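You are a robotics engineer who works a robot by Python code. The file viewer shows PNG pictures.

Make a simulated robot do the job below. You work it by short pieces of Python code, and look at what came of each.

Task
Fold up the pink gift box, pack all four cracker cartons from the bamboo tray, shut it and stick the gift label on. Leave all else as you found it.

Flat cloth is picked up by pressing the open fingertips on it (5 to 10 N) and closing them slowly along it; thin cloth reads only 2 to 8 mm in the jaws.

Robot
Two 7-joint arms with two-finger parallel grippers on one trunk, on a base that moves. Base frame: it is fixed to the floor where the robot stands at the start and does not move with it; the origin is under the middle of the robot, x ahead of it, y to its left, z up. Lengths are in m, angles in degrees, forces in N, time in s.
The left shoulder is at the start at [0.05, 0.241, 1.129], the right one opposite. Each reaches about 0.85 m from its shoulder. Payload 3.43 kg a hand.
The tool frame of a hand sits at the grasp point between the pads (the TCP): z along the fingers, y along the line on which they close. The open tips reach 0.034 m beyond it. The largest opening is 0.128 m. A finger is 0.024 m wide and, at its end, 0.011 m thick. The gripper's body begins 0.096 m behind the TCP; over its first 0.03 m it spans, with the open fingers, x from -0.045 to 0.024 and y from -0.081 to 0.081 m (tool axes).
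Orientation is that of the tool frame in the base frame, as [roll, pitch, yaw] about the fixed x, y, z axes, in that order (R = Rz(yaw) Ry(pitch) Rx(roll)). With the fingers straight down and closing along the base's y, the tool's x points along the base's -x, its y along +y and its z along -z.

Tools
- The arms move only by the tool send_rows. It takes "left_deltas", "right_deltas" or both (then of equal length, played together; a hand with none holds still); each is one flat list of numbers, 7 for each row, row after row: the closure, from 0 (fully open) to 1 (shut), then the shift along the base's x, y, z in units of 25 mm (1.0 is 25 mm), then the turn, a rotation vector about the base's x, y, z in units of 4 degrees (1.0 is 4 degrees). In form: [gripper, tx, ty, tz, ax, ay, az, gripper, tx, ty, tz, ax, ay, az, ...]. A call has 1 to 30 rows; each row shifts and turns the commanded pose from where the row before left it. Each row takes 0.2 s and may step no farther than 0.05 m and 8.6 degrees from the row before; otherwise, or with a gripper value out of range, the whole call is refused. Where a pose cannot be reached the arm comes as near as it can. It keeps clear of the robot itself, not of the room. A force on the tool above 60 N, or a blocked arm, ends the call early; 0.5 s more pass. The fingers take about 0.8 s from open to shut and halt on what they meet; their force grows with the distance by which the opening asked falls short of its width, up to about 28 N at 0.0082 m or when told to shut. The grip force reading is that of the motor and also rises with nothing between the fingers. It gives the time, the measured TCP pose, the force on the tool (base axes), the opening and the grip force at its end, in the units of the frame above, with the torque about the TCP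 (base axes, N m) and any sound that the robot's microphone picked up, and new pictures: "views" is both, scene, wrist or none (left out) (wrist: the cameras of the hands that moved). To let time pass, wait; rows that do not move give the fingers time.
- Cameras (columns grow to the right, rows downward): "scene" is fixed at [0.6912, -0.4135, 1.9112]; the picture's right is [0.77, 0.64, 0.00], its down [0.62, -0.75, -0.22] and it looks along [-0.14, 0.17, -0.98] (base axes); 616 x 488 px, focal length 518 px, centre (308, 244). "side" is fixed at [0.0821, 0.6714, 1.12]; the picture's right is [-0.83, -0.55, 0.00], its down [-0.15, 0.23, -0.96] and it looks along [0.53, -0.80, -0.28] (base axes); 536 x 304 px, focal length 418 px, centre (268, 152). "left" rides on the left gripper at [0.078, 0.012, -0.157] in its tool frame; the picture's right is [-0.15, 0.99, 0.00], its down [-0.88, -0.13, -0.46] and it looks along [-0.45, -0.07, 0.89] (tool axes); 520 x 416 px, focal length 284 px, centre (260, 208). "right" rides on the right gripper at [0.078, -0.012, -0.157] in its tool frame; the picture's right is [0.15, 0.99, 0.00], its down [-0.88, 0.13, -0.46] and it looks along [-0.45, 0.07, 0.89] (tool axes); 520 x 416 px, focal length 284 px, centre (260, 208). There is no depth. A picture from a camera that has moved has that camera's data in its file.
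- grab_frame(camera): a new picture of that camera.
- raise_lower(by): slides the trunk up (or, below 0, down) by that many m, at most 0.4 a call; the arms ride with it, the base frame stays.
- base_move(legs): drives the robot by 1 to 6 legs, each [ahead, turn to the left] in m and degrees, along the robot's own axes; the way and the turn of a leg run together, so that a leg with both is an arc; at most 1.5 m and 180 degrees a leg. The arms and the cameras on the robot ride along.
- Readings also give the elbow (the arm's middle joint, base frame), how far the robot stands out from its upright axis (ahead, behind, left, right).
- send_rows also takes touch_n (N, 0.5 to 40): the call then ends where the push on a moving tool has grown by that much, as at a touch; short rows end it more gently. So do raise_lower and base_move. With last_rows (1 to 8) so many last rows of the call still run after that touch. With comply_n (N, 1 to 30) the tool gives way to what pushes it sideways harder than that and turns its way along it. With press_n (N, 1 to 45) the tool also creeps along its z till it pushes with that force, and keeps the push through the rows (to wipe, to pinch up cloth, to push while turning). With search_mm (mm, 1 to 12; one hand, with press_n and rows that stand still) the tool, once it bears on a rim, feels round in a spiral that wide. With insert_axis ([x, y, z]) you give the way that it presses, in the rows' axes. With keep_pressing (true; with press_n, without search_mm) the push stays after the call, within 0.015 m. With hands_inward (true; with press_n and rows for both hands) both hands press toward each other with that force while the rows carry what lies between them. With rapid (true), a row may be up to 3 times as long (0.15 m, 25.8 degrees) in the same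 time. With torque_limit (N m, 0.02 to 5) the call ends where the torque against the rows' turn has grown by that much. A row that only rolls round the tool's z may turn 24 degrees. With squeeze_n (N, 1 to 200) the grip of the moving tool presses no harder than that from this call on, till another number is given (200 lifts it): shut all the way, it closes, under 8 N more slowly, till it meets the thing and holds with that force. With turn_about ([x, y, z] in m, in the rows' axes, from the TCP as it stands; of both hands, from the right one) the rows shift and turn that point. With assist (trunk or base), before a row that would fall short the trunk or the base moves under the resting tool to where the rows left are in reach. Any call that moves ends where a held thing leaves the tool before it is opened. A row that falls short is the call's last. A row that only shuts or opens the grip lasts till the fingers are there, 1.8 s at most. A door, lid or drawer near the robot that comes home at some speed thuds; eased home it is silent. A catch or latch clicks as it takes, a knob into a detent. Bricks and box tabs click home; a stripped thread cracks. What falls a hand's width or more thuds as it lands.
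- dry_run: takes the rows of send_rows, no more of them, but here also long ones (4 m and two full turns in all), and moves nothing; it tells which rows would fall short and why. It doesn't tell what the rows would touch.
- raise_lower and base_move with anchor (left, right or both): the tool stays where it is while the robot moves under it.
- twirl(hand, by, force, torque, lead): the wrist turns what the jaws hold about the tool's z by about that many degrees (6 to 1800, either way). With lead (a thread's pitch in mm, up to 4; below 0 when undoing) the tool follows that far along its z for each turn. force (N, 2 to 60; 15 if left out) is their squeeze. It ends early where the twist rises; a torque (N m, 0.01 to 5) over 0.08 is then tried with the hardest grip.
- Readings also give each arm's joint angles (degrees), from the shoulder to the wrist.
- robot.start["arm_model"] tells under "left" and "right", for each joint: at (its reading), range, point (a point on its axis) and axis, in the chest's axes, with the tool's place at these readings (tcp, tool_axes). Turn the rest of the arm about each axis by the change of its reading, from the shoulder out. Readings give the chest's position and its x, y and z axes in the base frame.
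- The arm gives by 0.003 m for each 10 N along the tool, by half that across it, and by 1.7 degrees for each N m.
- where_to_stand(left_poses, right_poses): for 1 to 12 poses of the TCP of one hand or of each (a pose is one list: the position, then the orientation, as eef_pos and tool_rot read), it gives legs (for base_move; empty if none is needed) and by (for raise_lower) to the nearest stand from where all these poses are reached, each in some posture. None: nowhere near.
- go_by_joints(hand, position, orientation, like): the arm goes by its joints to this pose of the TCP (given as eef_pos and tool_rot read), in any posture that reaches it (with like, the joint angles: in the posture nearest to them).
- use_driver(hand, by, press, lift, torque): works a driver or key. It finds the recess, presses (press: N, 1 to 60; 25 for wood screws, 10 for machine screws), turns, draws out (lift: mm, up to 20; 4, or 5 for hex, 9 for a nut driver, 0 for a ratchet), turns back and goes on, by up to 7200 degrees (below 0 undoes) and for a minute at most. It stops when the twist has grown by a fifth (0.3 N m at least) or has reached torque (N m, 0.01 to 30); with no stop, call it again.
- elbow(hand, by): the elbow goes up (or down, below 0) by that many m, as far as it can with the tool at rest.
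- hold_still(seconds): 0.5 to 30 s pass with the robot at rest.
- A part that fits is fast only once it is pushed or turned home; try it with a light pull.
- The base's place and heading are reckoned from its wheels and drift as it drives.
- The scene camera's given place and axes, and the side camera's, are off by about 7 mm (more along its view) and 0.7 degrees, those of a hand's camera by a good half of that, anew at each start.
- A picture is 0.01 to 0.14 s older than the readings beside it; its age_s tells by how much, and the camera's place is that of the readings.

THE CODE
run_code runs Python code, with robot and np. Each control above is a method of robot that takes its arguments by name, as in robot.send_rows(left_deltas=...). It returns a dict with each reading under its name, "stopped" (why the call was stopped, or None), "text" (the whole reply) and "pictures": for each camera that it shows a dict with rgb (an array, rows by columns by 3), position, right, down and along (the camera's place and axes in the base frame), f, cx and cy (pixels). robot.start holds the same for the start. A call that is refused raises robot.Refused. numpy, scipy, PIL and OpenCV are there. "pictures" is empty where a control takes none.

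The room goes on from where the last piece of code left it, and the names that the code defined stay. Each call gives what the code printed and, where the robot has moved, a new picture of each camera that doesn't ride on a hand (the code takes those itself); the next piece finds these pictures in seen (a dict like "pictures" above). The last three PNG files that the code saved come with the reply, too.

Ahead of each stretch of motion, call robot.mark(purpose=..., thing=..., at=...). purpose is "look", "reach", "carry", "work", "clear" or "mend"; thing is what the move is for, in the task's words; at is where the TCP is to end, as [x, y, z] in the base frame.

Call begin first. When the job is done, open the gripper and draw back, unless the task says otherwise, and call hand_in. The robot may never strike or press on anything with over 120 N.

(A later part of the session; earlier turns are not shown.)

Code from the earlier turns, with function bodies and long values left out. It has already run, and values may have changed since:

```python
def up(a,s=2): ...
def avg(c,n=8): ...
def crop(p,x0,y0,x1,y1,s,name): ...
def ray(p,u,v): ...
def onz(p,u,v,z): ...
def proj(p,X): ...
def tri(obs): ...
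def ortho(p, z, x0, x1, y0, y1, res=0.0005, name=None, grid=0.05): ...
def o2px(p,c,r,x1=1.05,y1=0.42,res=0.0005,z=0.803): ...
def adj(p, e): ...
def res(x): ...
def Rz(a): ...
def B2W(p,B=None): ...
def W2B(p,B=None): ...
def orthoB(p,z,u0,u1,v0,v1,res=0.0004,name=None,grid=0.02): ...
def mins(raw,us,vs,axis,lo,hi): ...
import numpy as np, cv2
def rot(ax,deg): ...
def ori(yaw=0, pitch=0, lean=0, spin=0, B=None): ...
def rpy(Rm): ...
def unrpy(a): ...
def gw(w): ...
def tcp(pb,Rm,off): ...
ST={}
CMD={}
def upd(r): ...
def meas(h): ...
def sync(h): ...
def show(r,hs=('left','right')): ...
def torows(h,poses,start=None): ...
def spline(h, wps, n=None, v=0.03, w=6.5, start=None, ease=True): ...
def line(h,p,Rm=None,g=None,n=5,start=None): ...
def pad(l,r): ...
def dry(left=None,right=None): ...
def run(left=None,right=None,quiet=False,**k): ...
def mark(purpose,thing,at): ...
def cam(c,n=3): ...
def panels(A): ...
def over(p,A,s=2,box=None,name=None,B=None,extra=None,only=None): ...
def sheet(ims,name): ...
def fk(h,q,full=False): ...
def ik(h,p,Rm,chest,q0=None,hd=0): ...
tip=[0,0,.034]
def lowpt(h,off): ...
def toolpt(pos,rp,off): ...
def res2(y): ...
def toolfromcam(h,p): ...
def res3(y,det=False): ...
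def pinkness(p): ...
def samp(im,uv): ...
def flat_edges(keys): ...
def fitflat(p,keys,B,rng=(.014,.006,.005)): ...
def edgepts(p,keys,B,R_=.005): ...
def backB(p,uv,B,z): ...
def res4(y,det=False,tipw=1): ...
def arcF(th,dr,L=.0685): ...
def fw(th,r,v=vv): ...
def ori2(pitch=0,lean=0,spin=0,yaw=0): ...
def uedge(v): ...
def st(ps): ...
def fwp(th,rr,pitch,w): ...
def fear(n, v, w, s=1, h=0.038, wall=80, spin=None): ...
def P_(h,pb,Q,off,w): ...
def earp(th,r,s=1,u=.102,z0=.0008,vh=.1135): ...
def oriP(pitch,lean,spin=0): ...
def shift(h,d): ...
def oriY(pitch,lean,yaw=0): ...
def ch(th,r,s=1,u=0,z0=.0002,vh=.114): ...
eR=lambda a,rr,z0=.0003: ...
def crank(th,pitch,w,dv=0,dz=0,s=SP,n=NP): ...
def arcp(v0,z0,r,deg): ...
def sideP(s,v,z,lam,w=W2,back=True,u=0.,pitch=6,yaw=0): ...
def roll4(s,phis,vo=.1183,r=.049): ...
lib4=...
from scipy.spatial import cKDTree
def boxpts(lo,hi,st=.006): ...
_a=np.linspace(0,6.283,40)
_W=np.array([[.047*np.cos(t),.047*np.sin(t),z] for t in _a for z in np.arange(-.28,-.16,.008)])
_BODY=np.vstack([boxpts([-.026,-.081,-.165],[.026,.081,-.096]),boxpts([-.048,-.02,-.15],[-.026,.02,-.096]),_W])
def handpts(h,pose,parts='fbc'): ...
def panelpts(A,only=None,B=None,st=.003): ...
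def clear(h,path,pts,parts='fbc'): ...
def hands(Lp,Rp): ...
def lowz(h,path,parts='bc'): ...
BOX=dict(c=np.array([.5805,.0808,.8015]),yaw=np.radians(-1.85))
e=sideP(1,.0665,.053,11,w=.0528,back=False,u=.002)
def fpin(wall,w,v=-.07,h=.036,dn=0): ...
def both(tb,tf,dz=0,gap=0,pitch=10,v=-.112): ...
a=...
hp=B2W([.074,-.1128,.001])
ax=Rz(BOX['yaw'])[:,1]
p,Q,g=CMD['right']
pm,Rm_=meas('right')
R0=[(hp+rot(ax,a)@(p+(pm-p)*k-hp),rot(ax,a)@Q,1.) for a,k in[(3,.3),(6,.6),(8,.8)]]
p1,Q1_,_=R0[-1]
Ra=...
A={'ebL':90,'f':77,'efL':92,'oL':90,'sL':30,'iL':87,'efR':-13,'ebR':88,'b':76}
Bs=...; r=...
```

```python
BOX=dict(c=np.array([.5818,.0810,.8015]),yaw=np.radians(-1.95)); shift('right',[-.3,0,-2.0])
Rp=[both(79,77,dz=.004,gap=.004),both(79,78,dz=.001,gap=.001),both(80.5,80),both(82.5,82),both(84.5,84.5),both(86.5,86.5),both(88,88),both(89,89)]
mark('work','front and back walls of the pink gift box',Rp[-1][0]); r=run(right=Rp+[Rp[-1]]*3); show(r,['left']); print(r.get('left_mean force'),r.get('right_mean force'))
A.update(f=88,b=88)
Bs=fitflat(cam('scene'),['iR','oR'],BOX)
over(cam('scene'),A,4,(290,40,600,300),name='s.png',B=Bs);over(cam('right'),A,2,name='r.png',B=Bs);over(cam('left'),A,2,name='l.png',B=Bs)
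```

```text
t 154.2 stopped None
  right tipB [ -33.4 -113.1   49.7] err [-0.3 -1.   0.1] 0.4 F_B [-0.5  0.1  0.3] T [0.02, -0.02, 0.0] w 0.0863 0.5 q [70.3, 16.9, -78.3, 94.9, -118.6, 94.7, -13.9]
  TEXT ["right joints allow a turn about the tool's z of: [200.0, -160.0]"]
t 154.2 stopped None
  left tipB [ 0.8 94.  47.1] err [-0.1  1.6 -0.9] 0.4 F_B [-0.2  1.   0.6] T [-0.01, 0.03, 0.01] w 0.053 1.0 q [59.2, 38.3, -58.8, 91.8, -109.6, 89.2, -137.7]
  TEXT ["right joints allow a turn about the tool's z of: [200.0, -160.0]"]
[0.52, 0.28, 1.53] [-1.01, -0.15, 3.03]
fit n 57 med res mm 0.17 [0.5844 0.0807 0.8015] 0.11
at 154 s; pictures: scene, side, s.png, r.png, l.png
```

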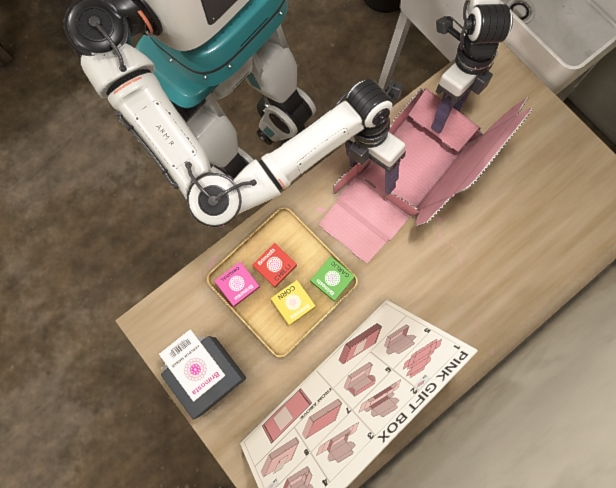

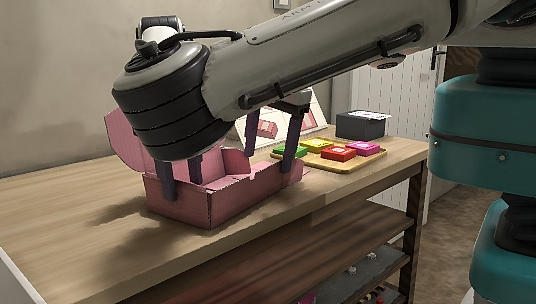

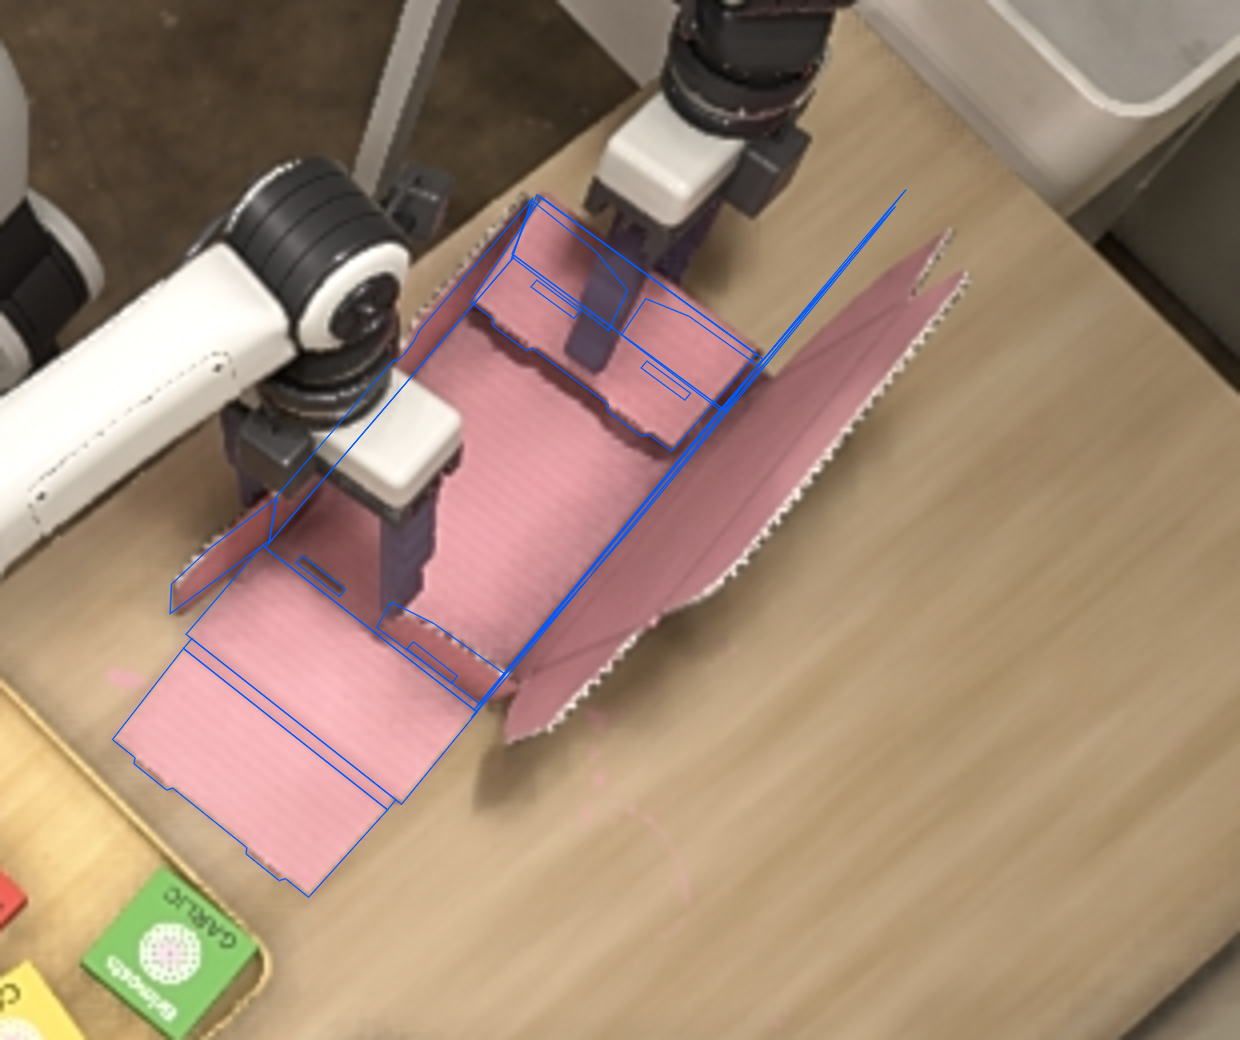

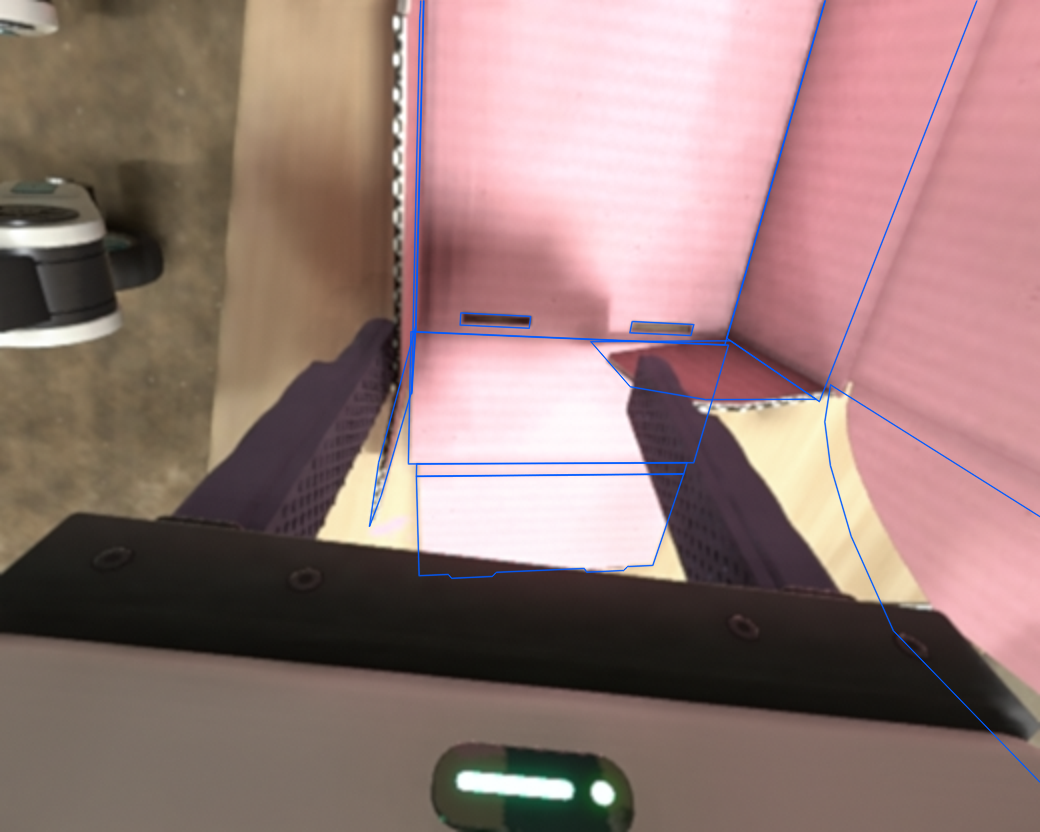

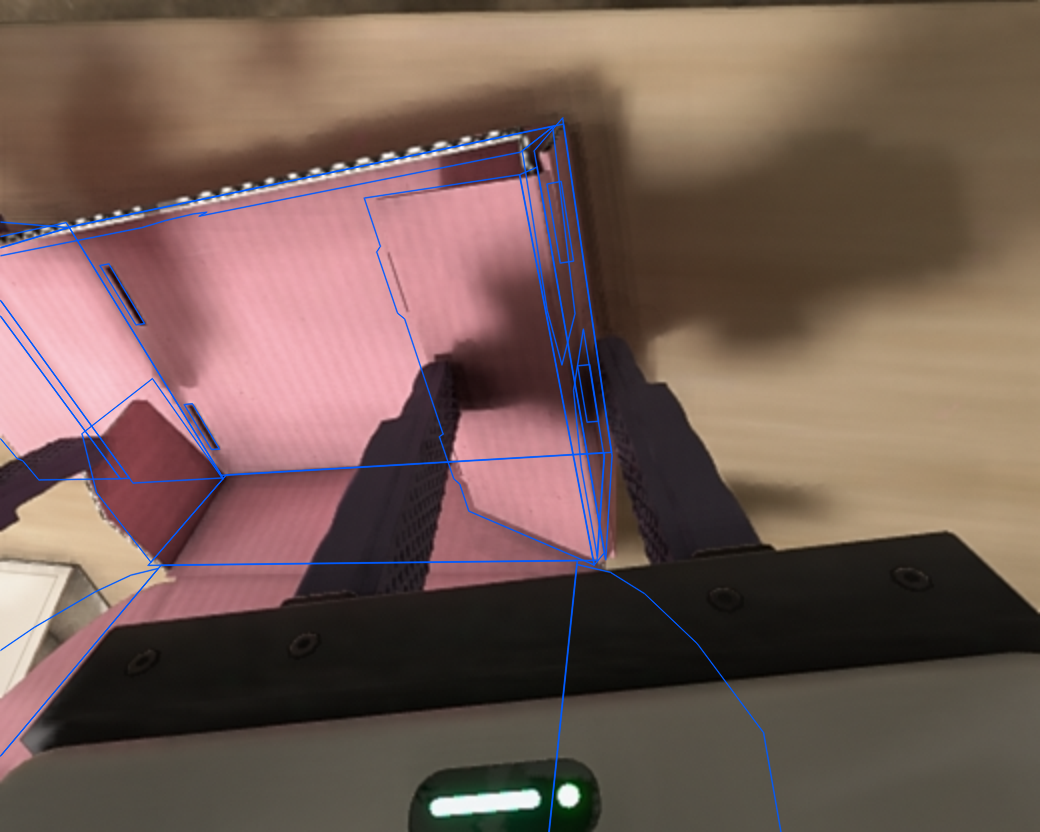

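```python
Br=fitflat(cam('right'),['iR','oR'],Bs)
BOX=dict(c=np.array([.5843,.0808,.8015]),yaw=np.radians(.1))
def both2(tb,tf,dz=0,du=0,pitch=4.5,v=-.113):
    t=np.radians(tb); c=np.array([.074+.0635*np.cos(t)-.0455*np.sin(t)-.0015+du,v,.001+.0635*np.sin(t)+.0455*np.cos(t)+dz])
    Q=ori2(pitch=pitch,spin=-90); cp,sp=np.cos(np.radians(pitch)),np.sin(np.radians(pitch))
    un=-.0752-.066/np.tan(np.radians(tf)); w=min(.128,(c[0]-un)/cp)
    return (tcp(c,Q,[0,w/2,.034]),Q,gw(w))
Ra=[both2(79,83,dz=-.007,du=-.040,pitch=8.5),both2(79,83,dz=0,du=-.036,pitch=7),both2(79,83,dz=.003,du=-.026,pitch=5.5),both2(79,82,dz=.004,du=-.012),both2(79,82,dz=.004)]
Ra+=[Ra[-1]]*2
Rp=[both2(79,82,dz=.001),both2(80.5,82.5),both2(82.5,83.5),both2(84.5,85),both2(86.5,86.5),both2(88,88),both2(89.5,89)]
print([round(.128*(1-a[2]),4) for a in Ra+Rp])
mark('mend','front and back walls of the pink gift box',Ra[-1][0]); r=run(right=Ra)
A.update(f=82,b=79); b0=cam('right'); B_=fitflat(b0,['iR','oR'],BOX); over(b0,A,2,name='r0.png',B=B_)
print(lowpt('right',[0,ST['right_grip_width']/2,.034]))
```

```text
fit n 19 med res mm 0.17 [0.5849 0.0816 0.8015] 0.22
[0.0842, 0.0879, 0.0977, 0.1128, 0.1248, 0.1248, 0.1248, 0.1248, 0.1224, 0.1188, 0.1146, 0.1105, 0.1071, 0.1042]
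t 155.7 stopped None
  right tipB [ -22.  -113.4   72. ] err [ 0.1 -0.6  0.9] 0.3 F_B [ 0.2 -0.1  0. ] T [-0.02, 0.01, 0.02] w 0.1253 0.1 q [73.5, 14.8, -75.4, 85.6, -111.2, 96.7, -23.1]
  TEXT ["right joints allow a turn about the tool's z of: [200.0, -150.0]"]
fit n 48 med res mm 0.27 [0.5877 0.0804 0.8015] 0.67
[  40.4267 -113.3427   77.148 ]
at 156 s; pictures: scene, side, r0.png
```

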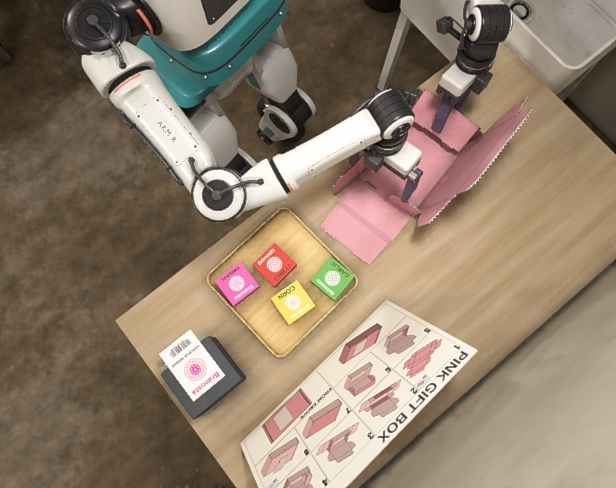

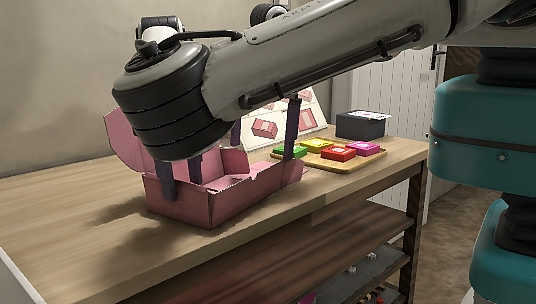

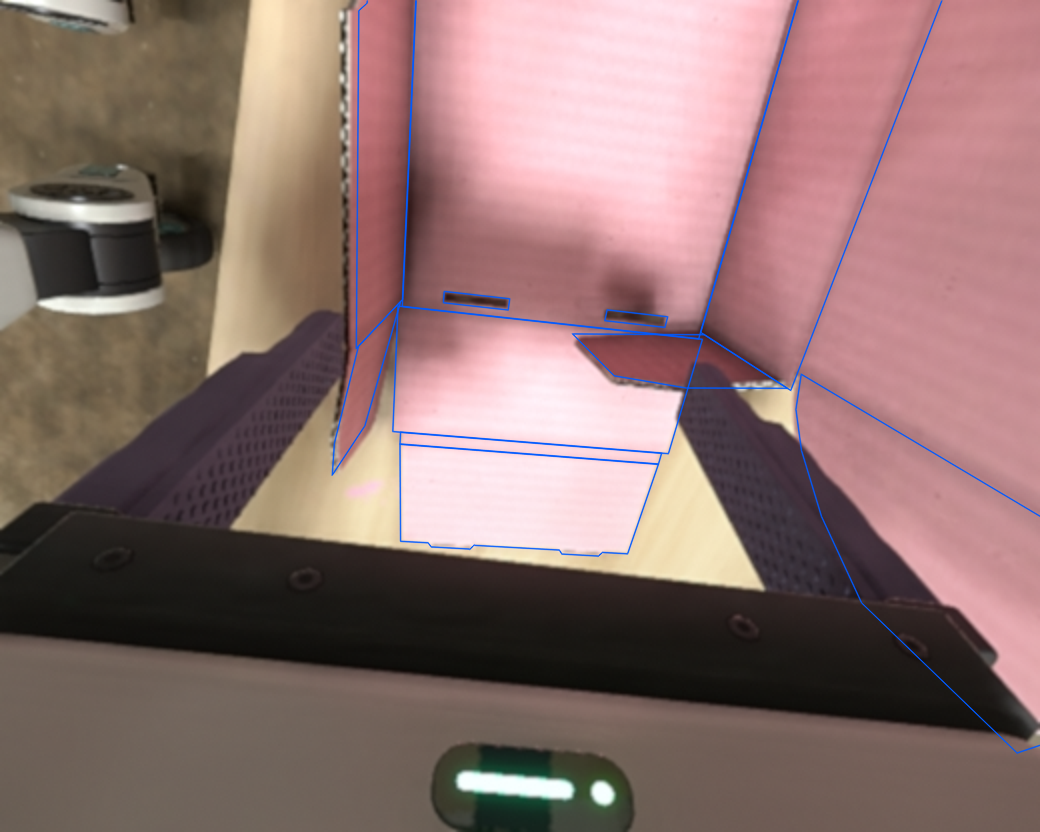

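```python
Bs=fitflat(cam('scene'),['iR','oR'],B_)
BOX=dict(c=(Bs['c']+B_['c'])/2,yaw=(Bs['yaw']+B_['yaw'])/2)
Rp=[both2(79,79.5,dz=.003),both2(79,80,dz=.0005),both2(80.5,80.5,dz=-.0005),both2(82.5,81,dz=-.001),both2(84.5,82,dz=-.0015),both2(86.5,83.5,dz=-.002),both2(88,85,dz=-.002),both2(89,87,dz=-.002),both2(89,89,dz=-.002)]
print([round(.128*(1-a[2]),4) for a in Rp])
mark('work','front and back walls of the pink gift box',Rp[-1][0]); r=run(right=Rp+[Rp[-1]]*3); show(r,['left']); print(r.get('left_mean force'),r.get('right_mean force'))
A.update(f=88,b=88)
Bs=fitflat(cam('scene'),['iR','oR'],BOX)
over(cam('scene'),A,4,(290,40,600,300),name='s.png',B=Bs);over(cam('right'),A,2,name='r.png',B=Bs);over(cam('left'),A,2,name='l.png',B=Bs)
```

```text
fit n 59 med res mm 0.23 [0.5867 0.0802 0.8015] 0.65
[0.1278, 0.1272, 0.1247, 0.1217, 0.1181, 0.114, 0.1106, 0.1071, 0.1048]
t 158.6 stopped None
  right tipB [ -24.5 -111.6   69.9] err [ 0.6  1.1 10.8] 1.8 F_B [-2.4 -1.3 19.9] T [0.01, 1.02, 0.04] w 0.1046 0.6 q [73.5, 14.1, -75.1, 82.7, -109.7, 96.6, -25.9]
  TEXT ["right joints allow a turn about the tool's z of: [210.0, -150.0]"]
t 158.6 stopped None
  left tipB [-0.4 94.8 47.5] err [-0.2  1.9 -0.5] 0.2 F_B [ 1.4  0.9 -0.3] T [-0.04, 0.03, 0.06] w 0.0531 1.0 q [59.2, 38.3, -58.8, 91.7, -109.7, 89.1, -137.7]
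  TEXT ["right joints allow a turn about the tool's z of: [210.0, -150.0]"]
[0.1, 0.17, 0.46] [-2.28, -1.62, 19.08]
fit n 61 med res mm 0.2 [0.5861 0.0804 0.8015] 0.92
at 159 s; pictures: scene, side, s.png, r.png, l.png
```

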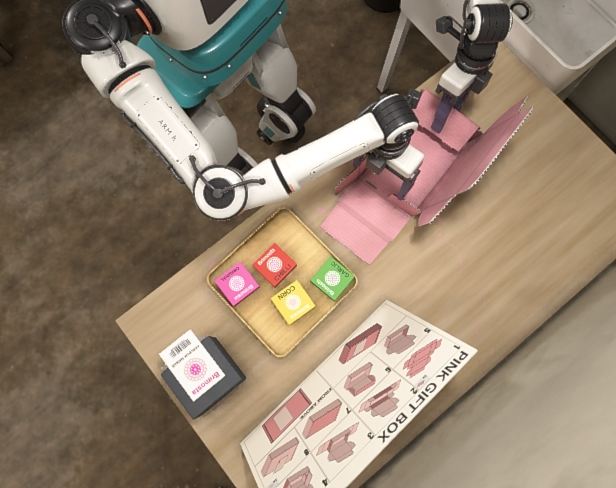

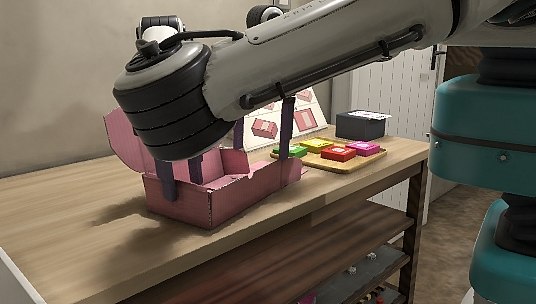

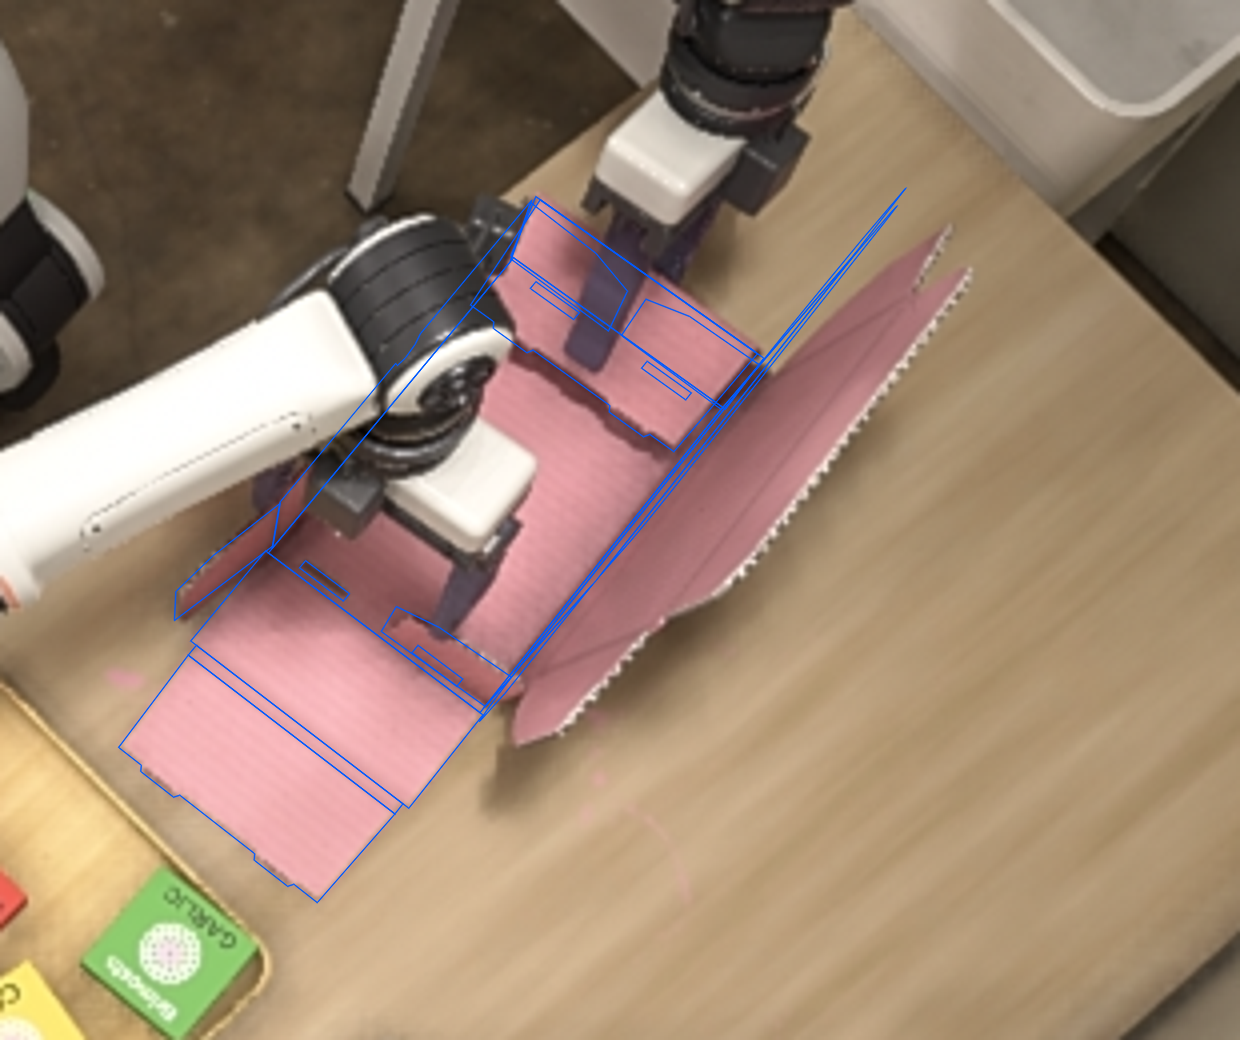

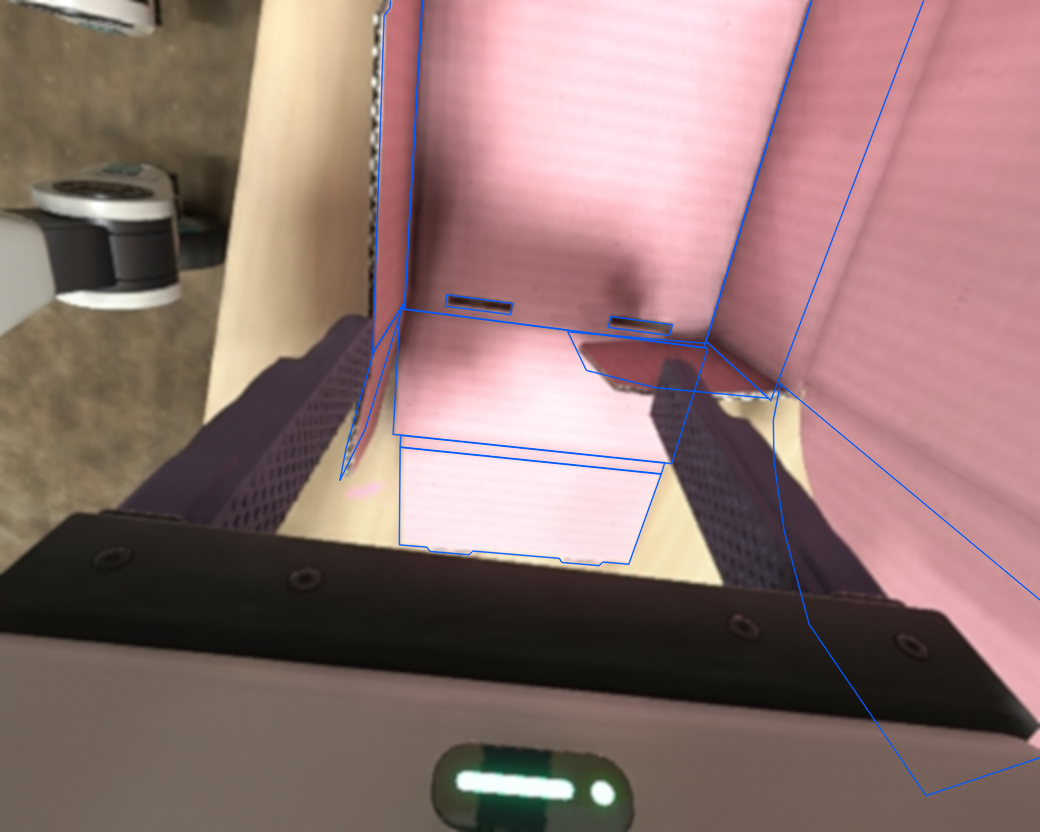

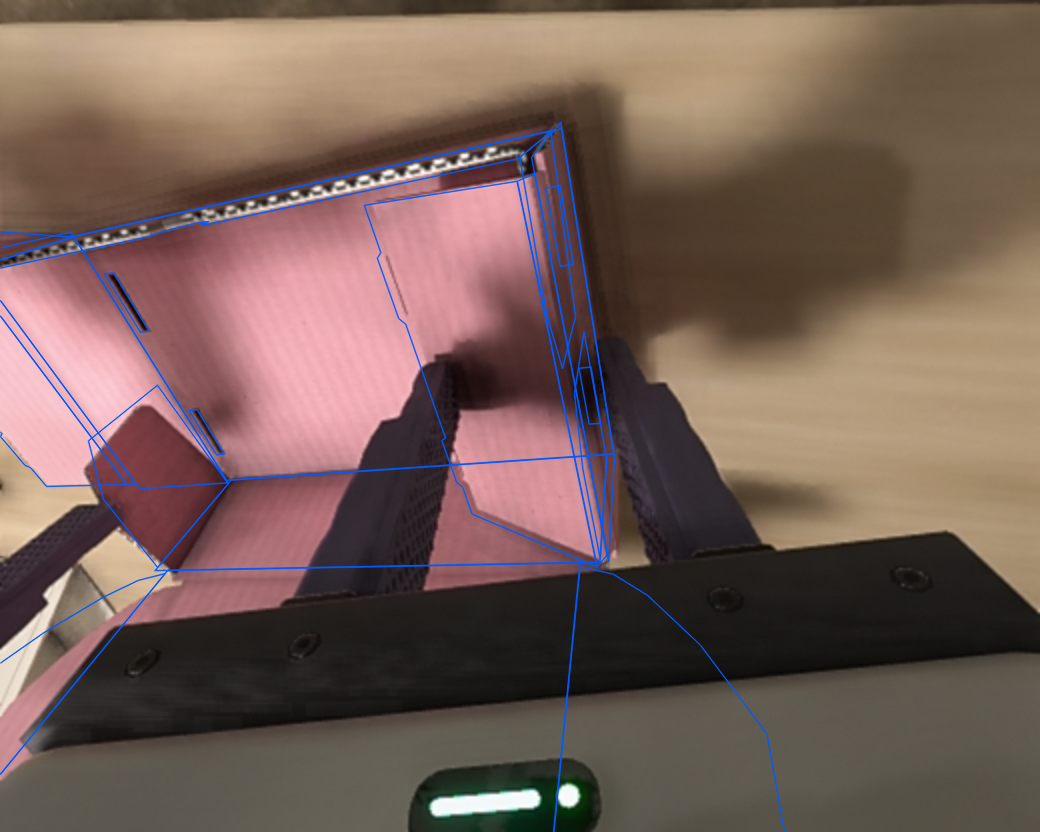

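```python
from PIL import Image
ps={c:cam(c,6) for c in ('scene','side','left','right')}
def save(rgb,name,s=2,box=None):
    im=Image.fromarray(rgb)
    if box: im=im.crop(box)
    im=im.resize((int(im.width*s),int(im.height*s)),Image.LANCZOS); im.save(name); return im
save(ps['left']['rgb'],'l.png',2.4); save(ps['right']['rgb'],'r.png',2.4)
a=save(ps['scene']['rgb'],'/tmp/a.png',4,(280,0,560,200)); b=save(ps['side']['rgb'],'/tmp/b.png',3,(100,80,460,304))
W=Image.new('RGB',(max(a.width,b.width),a.height+b.height)); W.paste(a,(0,0)); W.paste(b,(0,a.height)); W.save('s.png')
print(ps['scene'].keys())
print({k:v for k,v in ST.items() if k not in('pictures','text')} if isinstance(ST,dict) else ST)
```

```text
dict_keys(['position', 'right', 'down', 'along', 'f', 'cx', 'cy', 'age_s', 'rgb', 'raw'])
{'stopped': None, 't': 158.6, 'left_eef_pos': [0.5825, 0.1816, 0.8822], 'left_tool_rot': [-169.1, 5.9, 178.0], 'left_contact_force': [1.4, 0.9, -0.3], 'left_wrist_torque': [-0.04, 0.03, 0.06], 'left_grip_width': 0.0531, 'left_finger_force': 1.0, 'left_joint angles': [59.2, 38.3, -58.8, 91.7, -109.7, 89.1, -137.7], 'left_elbow': [0.3366, 0.4205, 1.0662], 'right_eef_pos': [0.5623, -0.0319, 0.9054], 'right_tool_rot': [177.2, -0.5, 91.1], 'right_contact_force': [-2.4, -1.3, 19.9], 'right_wrist_torque': [0.01, 1.02, 0.04], 'right_grip_width': 0.1046, 'right_finger_force': 0.6, 'right_joint angles': [73.5, 14.1, -75.1, 82.7, -109.7, 96.6, -25.9], 'right_elbow': [0.4127, -0.2999, 1.1032], 'trunk travel left (down, up)': [-0.357, 0.044], 'robot x, y, heading': [0.0637, -0.001, 0.3], 'stands out': [0.565, 0.28, 0.494, 0.364], 'chest position': [0.0635, -0.0004, 1.185], 'chest axes': [[1.0, 0.0024, 0.0016], [-0.0024, 1.0, 0.0], [-0.0016, 0.0, 1.0]], 'arm_model': {'left': {'at': [111.56, 3.31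, -84.86, 73.99, -70.72, 101.6, -106.25], 'range': [[-66.0, 170.0], [-23.0, 147.0], [-147.0, 147.0], [2.0, 144.0], [-164.0, 164.0], [-115.0, 115.0], [-172.0, 172.0]], 'point': [[0.05, 0.1767, 0.0], [0.05, 0.2411, 0.0], [0.1363, 0.2465, 0.0341], [0.3382, 0.2392, 0.1158], [0.3824, 0.1555, 0.1417], [0.4387, -0.0362, 0.1828], [0.4387, -0.0362, 0.1278]], 'axis': [[0.0, -1.0, 0.0], [-0.3675, 0.0, 0.93], [-0.9285, -0.0577, -0.3669], [0.3709, -0.0895, -0.9244], [-0.2758, 0.9398, -0.2016], [0.9595, 0.2816, 0.0004], [-0.0006, 0.0004, 1.0]], 'slides': [False, False, False, False, False, False, False], 'tcp': [0.4388, -0.0363, -0.0532], 'tool_axes': [[-1.0, -0.0019, -0.0006], [-0.0019, 1.0, -0.0004], [0.0006, -0.0004, -1.0]]}, 'right': {'at': [51.25, 75.79, -25.51, 133.99, -77.46, 115.16, -124.16], 'range': [[-66.0, 170.0], [-23.0, 147.0], [-147.0, 147.0], [2.0, 144.0], [-164.0, 164.0], [-115.0, 115.0], [-172.0, 172.0]], 'point': [[0.05, -0.1768, 0.0], [0.05, -0.2412, 0.0], [0.0678, -0.3313, -0.0143], [0.1272, -0.5396, -0.0388], [0.191, -0.4801, 0.006], [0.2946, -0.3272, 0.0927], [0.2946, -0.3272, 0.0377]], 'axis': [[0.0, -1.0, 0.0], [-0.6259, 0.0, -0.7799], [0.1914, -0.9694, -0.1536], [-0.4128, -0.2215, 0.8835], [0.5077, 0.7493, 0.4251], [-0.8278, 0.5611, -0.0003], [0.0002, -0.0003, -1.0]], 'slides': [False, False, False, False, False, False, False], 'tcp': [0.2946, -0.3273, -0.1433], 'tool_axes': [[-1.0, -0.0005, -0.0002], [-0.0005, 1.0, -0.0003], [0.0002, -0.0003, -1.0]]}}, "left joints allow a turn about the tool's z of": [30.0, -330.0], "right joints allow a turn about the tool's z of": [210.0, -150.0], 'stopped in row 8 (right hand)': "the force on the tool changed by as much as was asked; the commanded pose now lies on the row's line, as far along as the tool got", 'left_mean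 force': [0.1, 0.17, 0.46], 'right_mean force': [-2.28, -1.62, 19.08], 'stopped in row 10 (left hand)': "the force on the tool changed by as much as was asked; the commanded pose now lies on the row's line, as far along as the tool got"}
at 159 s; pictures: a.png, b.png, s.png
```

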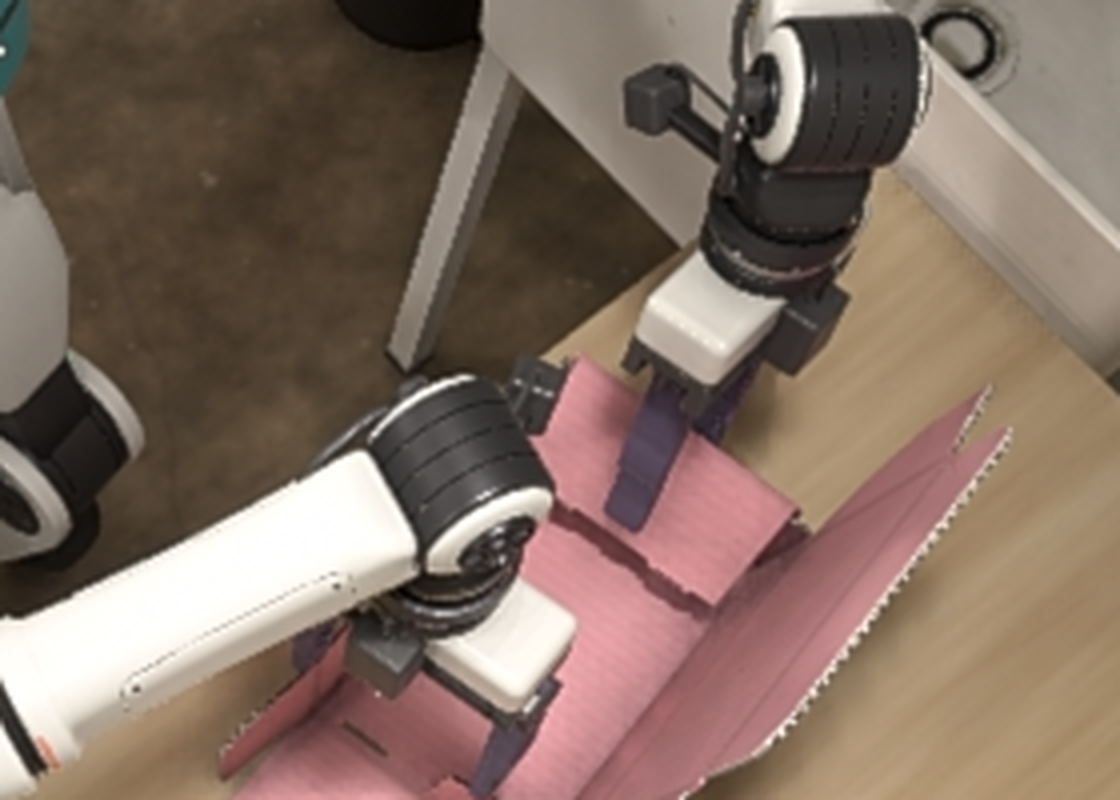

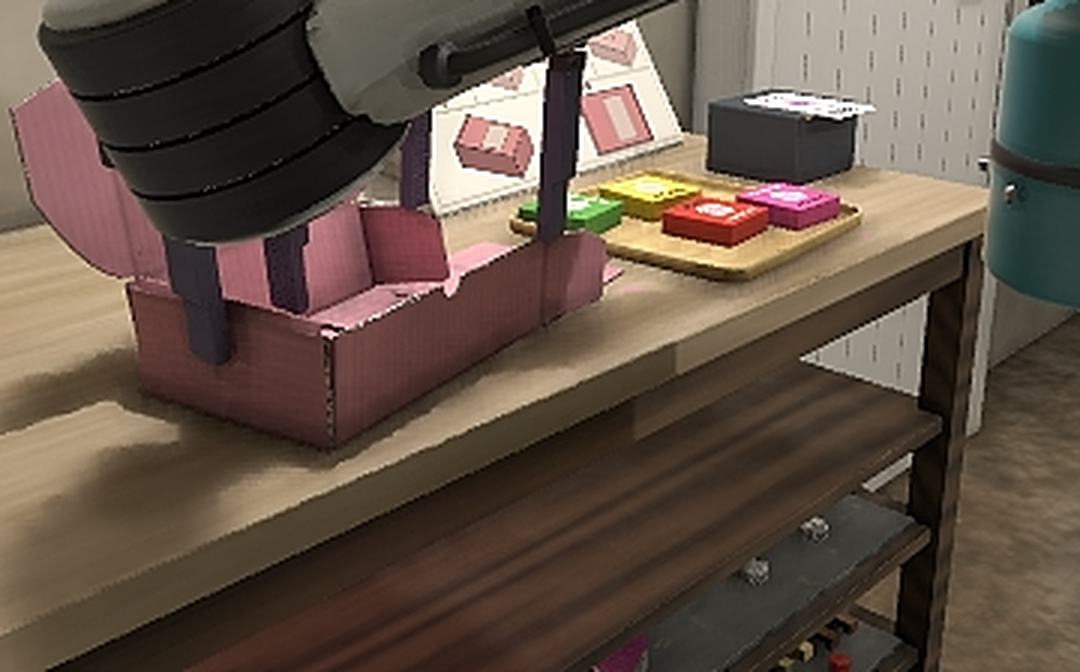

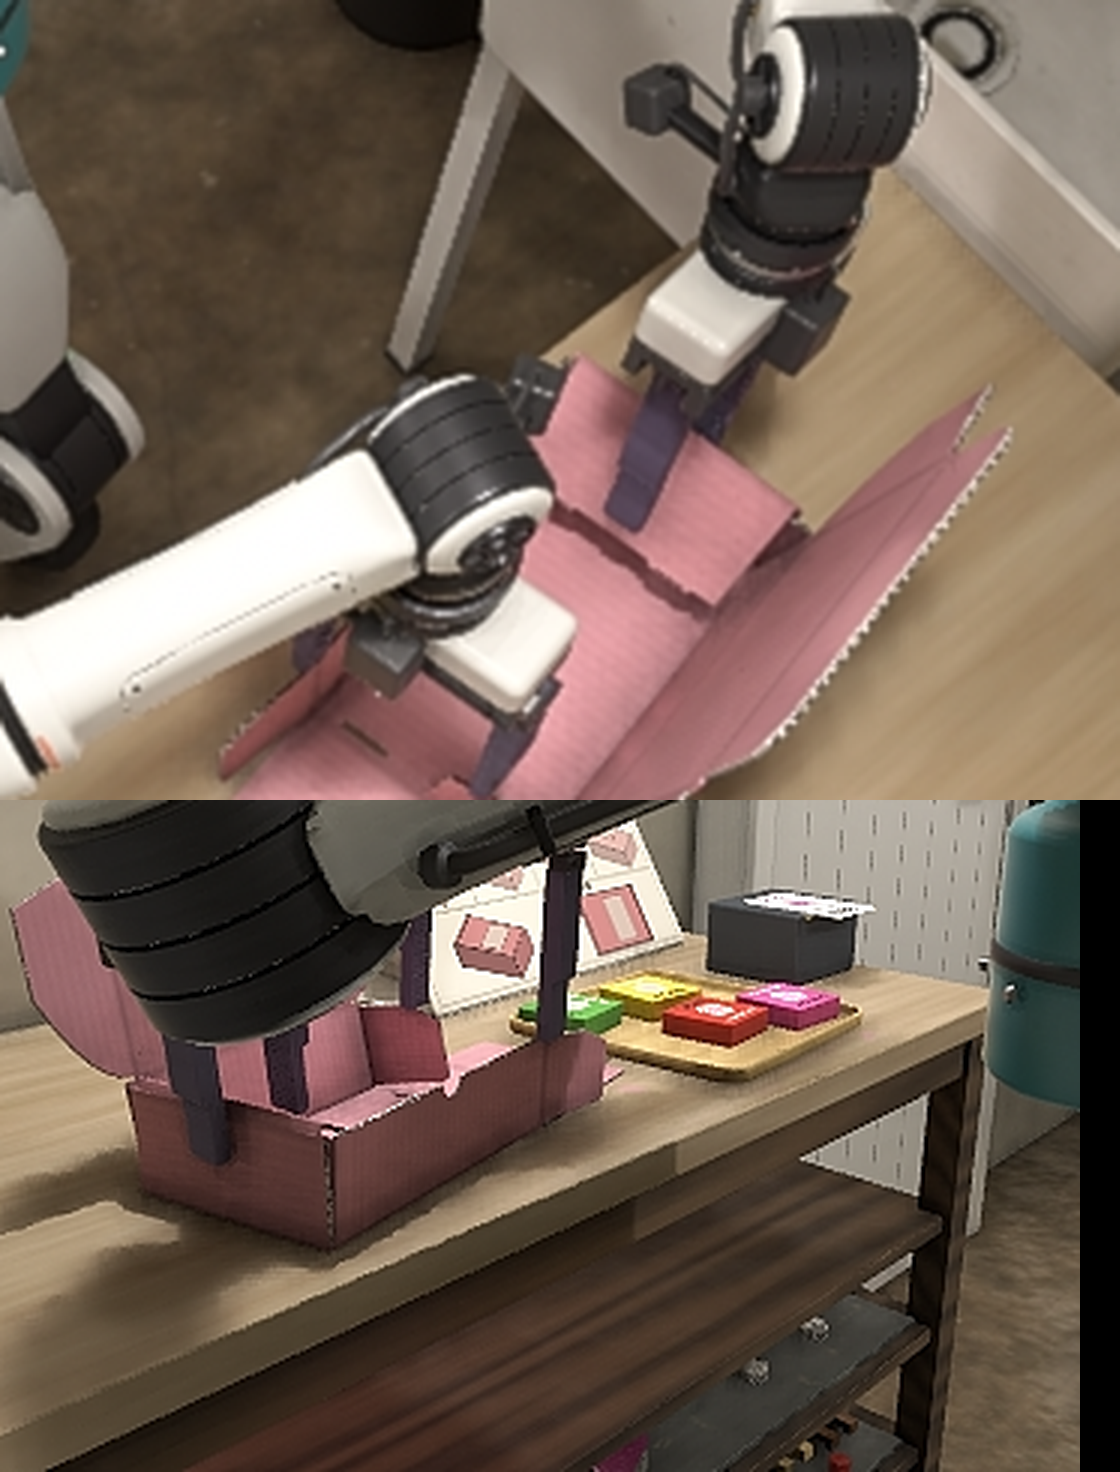

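```python
save(ps['left']['rgb'],'l.png',2.4); save(ps['right']['rgb'],'r.png',2.4)
A2=dict(A); A2.update(b=79,f=87,ebL=90,ebR=88)
im=over(ps['left'],A2,2.4,None,name='lo.png',B=Bs)
```

```text
at 159 s; pictures: l.png, r.png, lo.png
```

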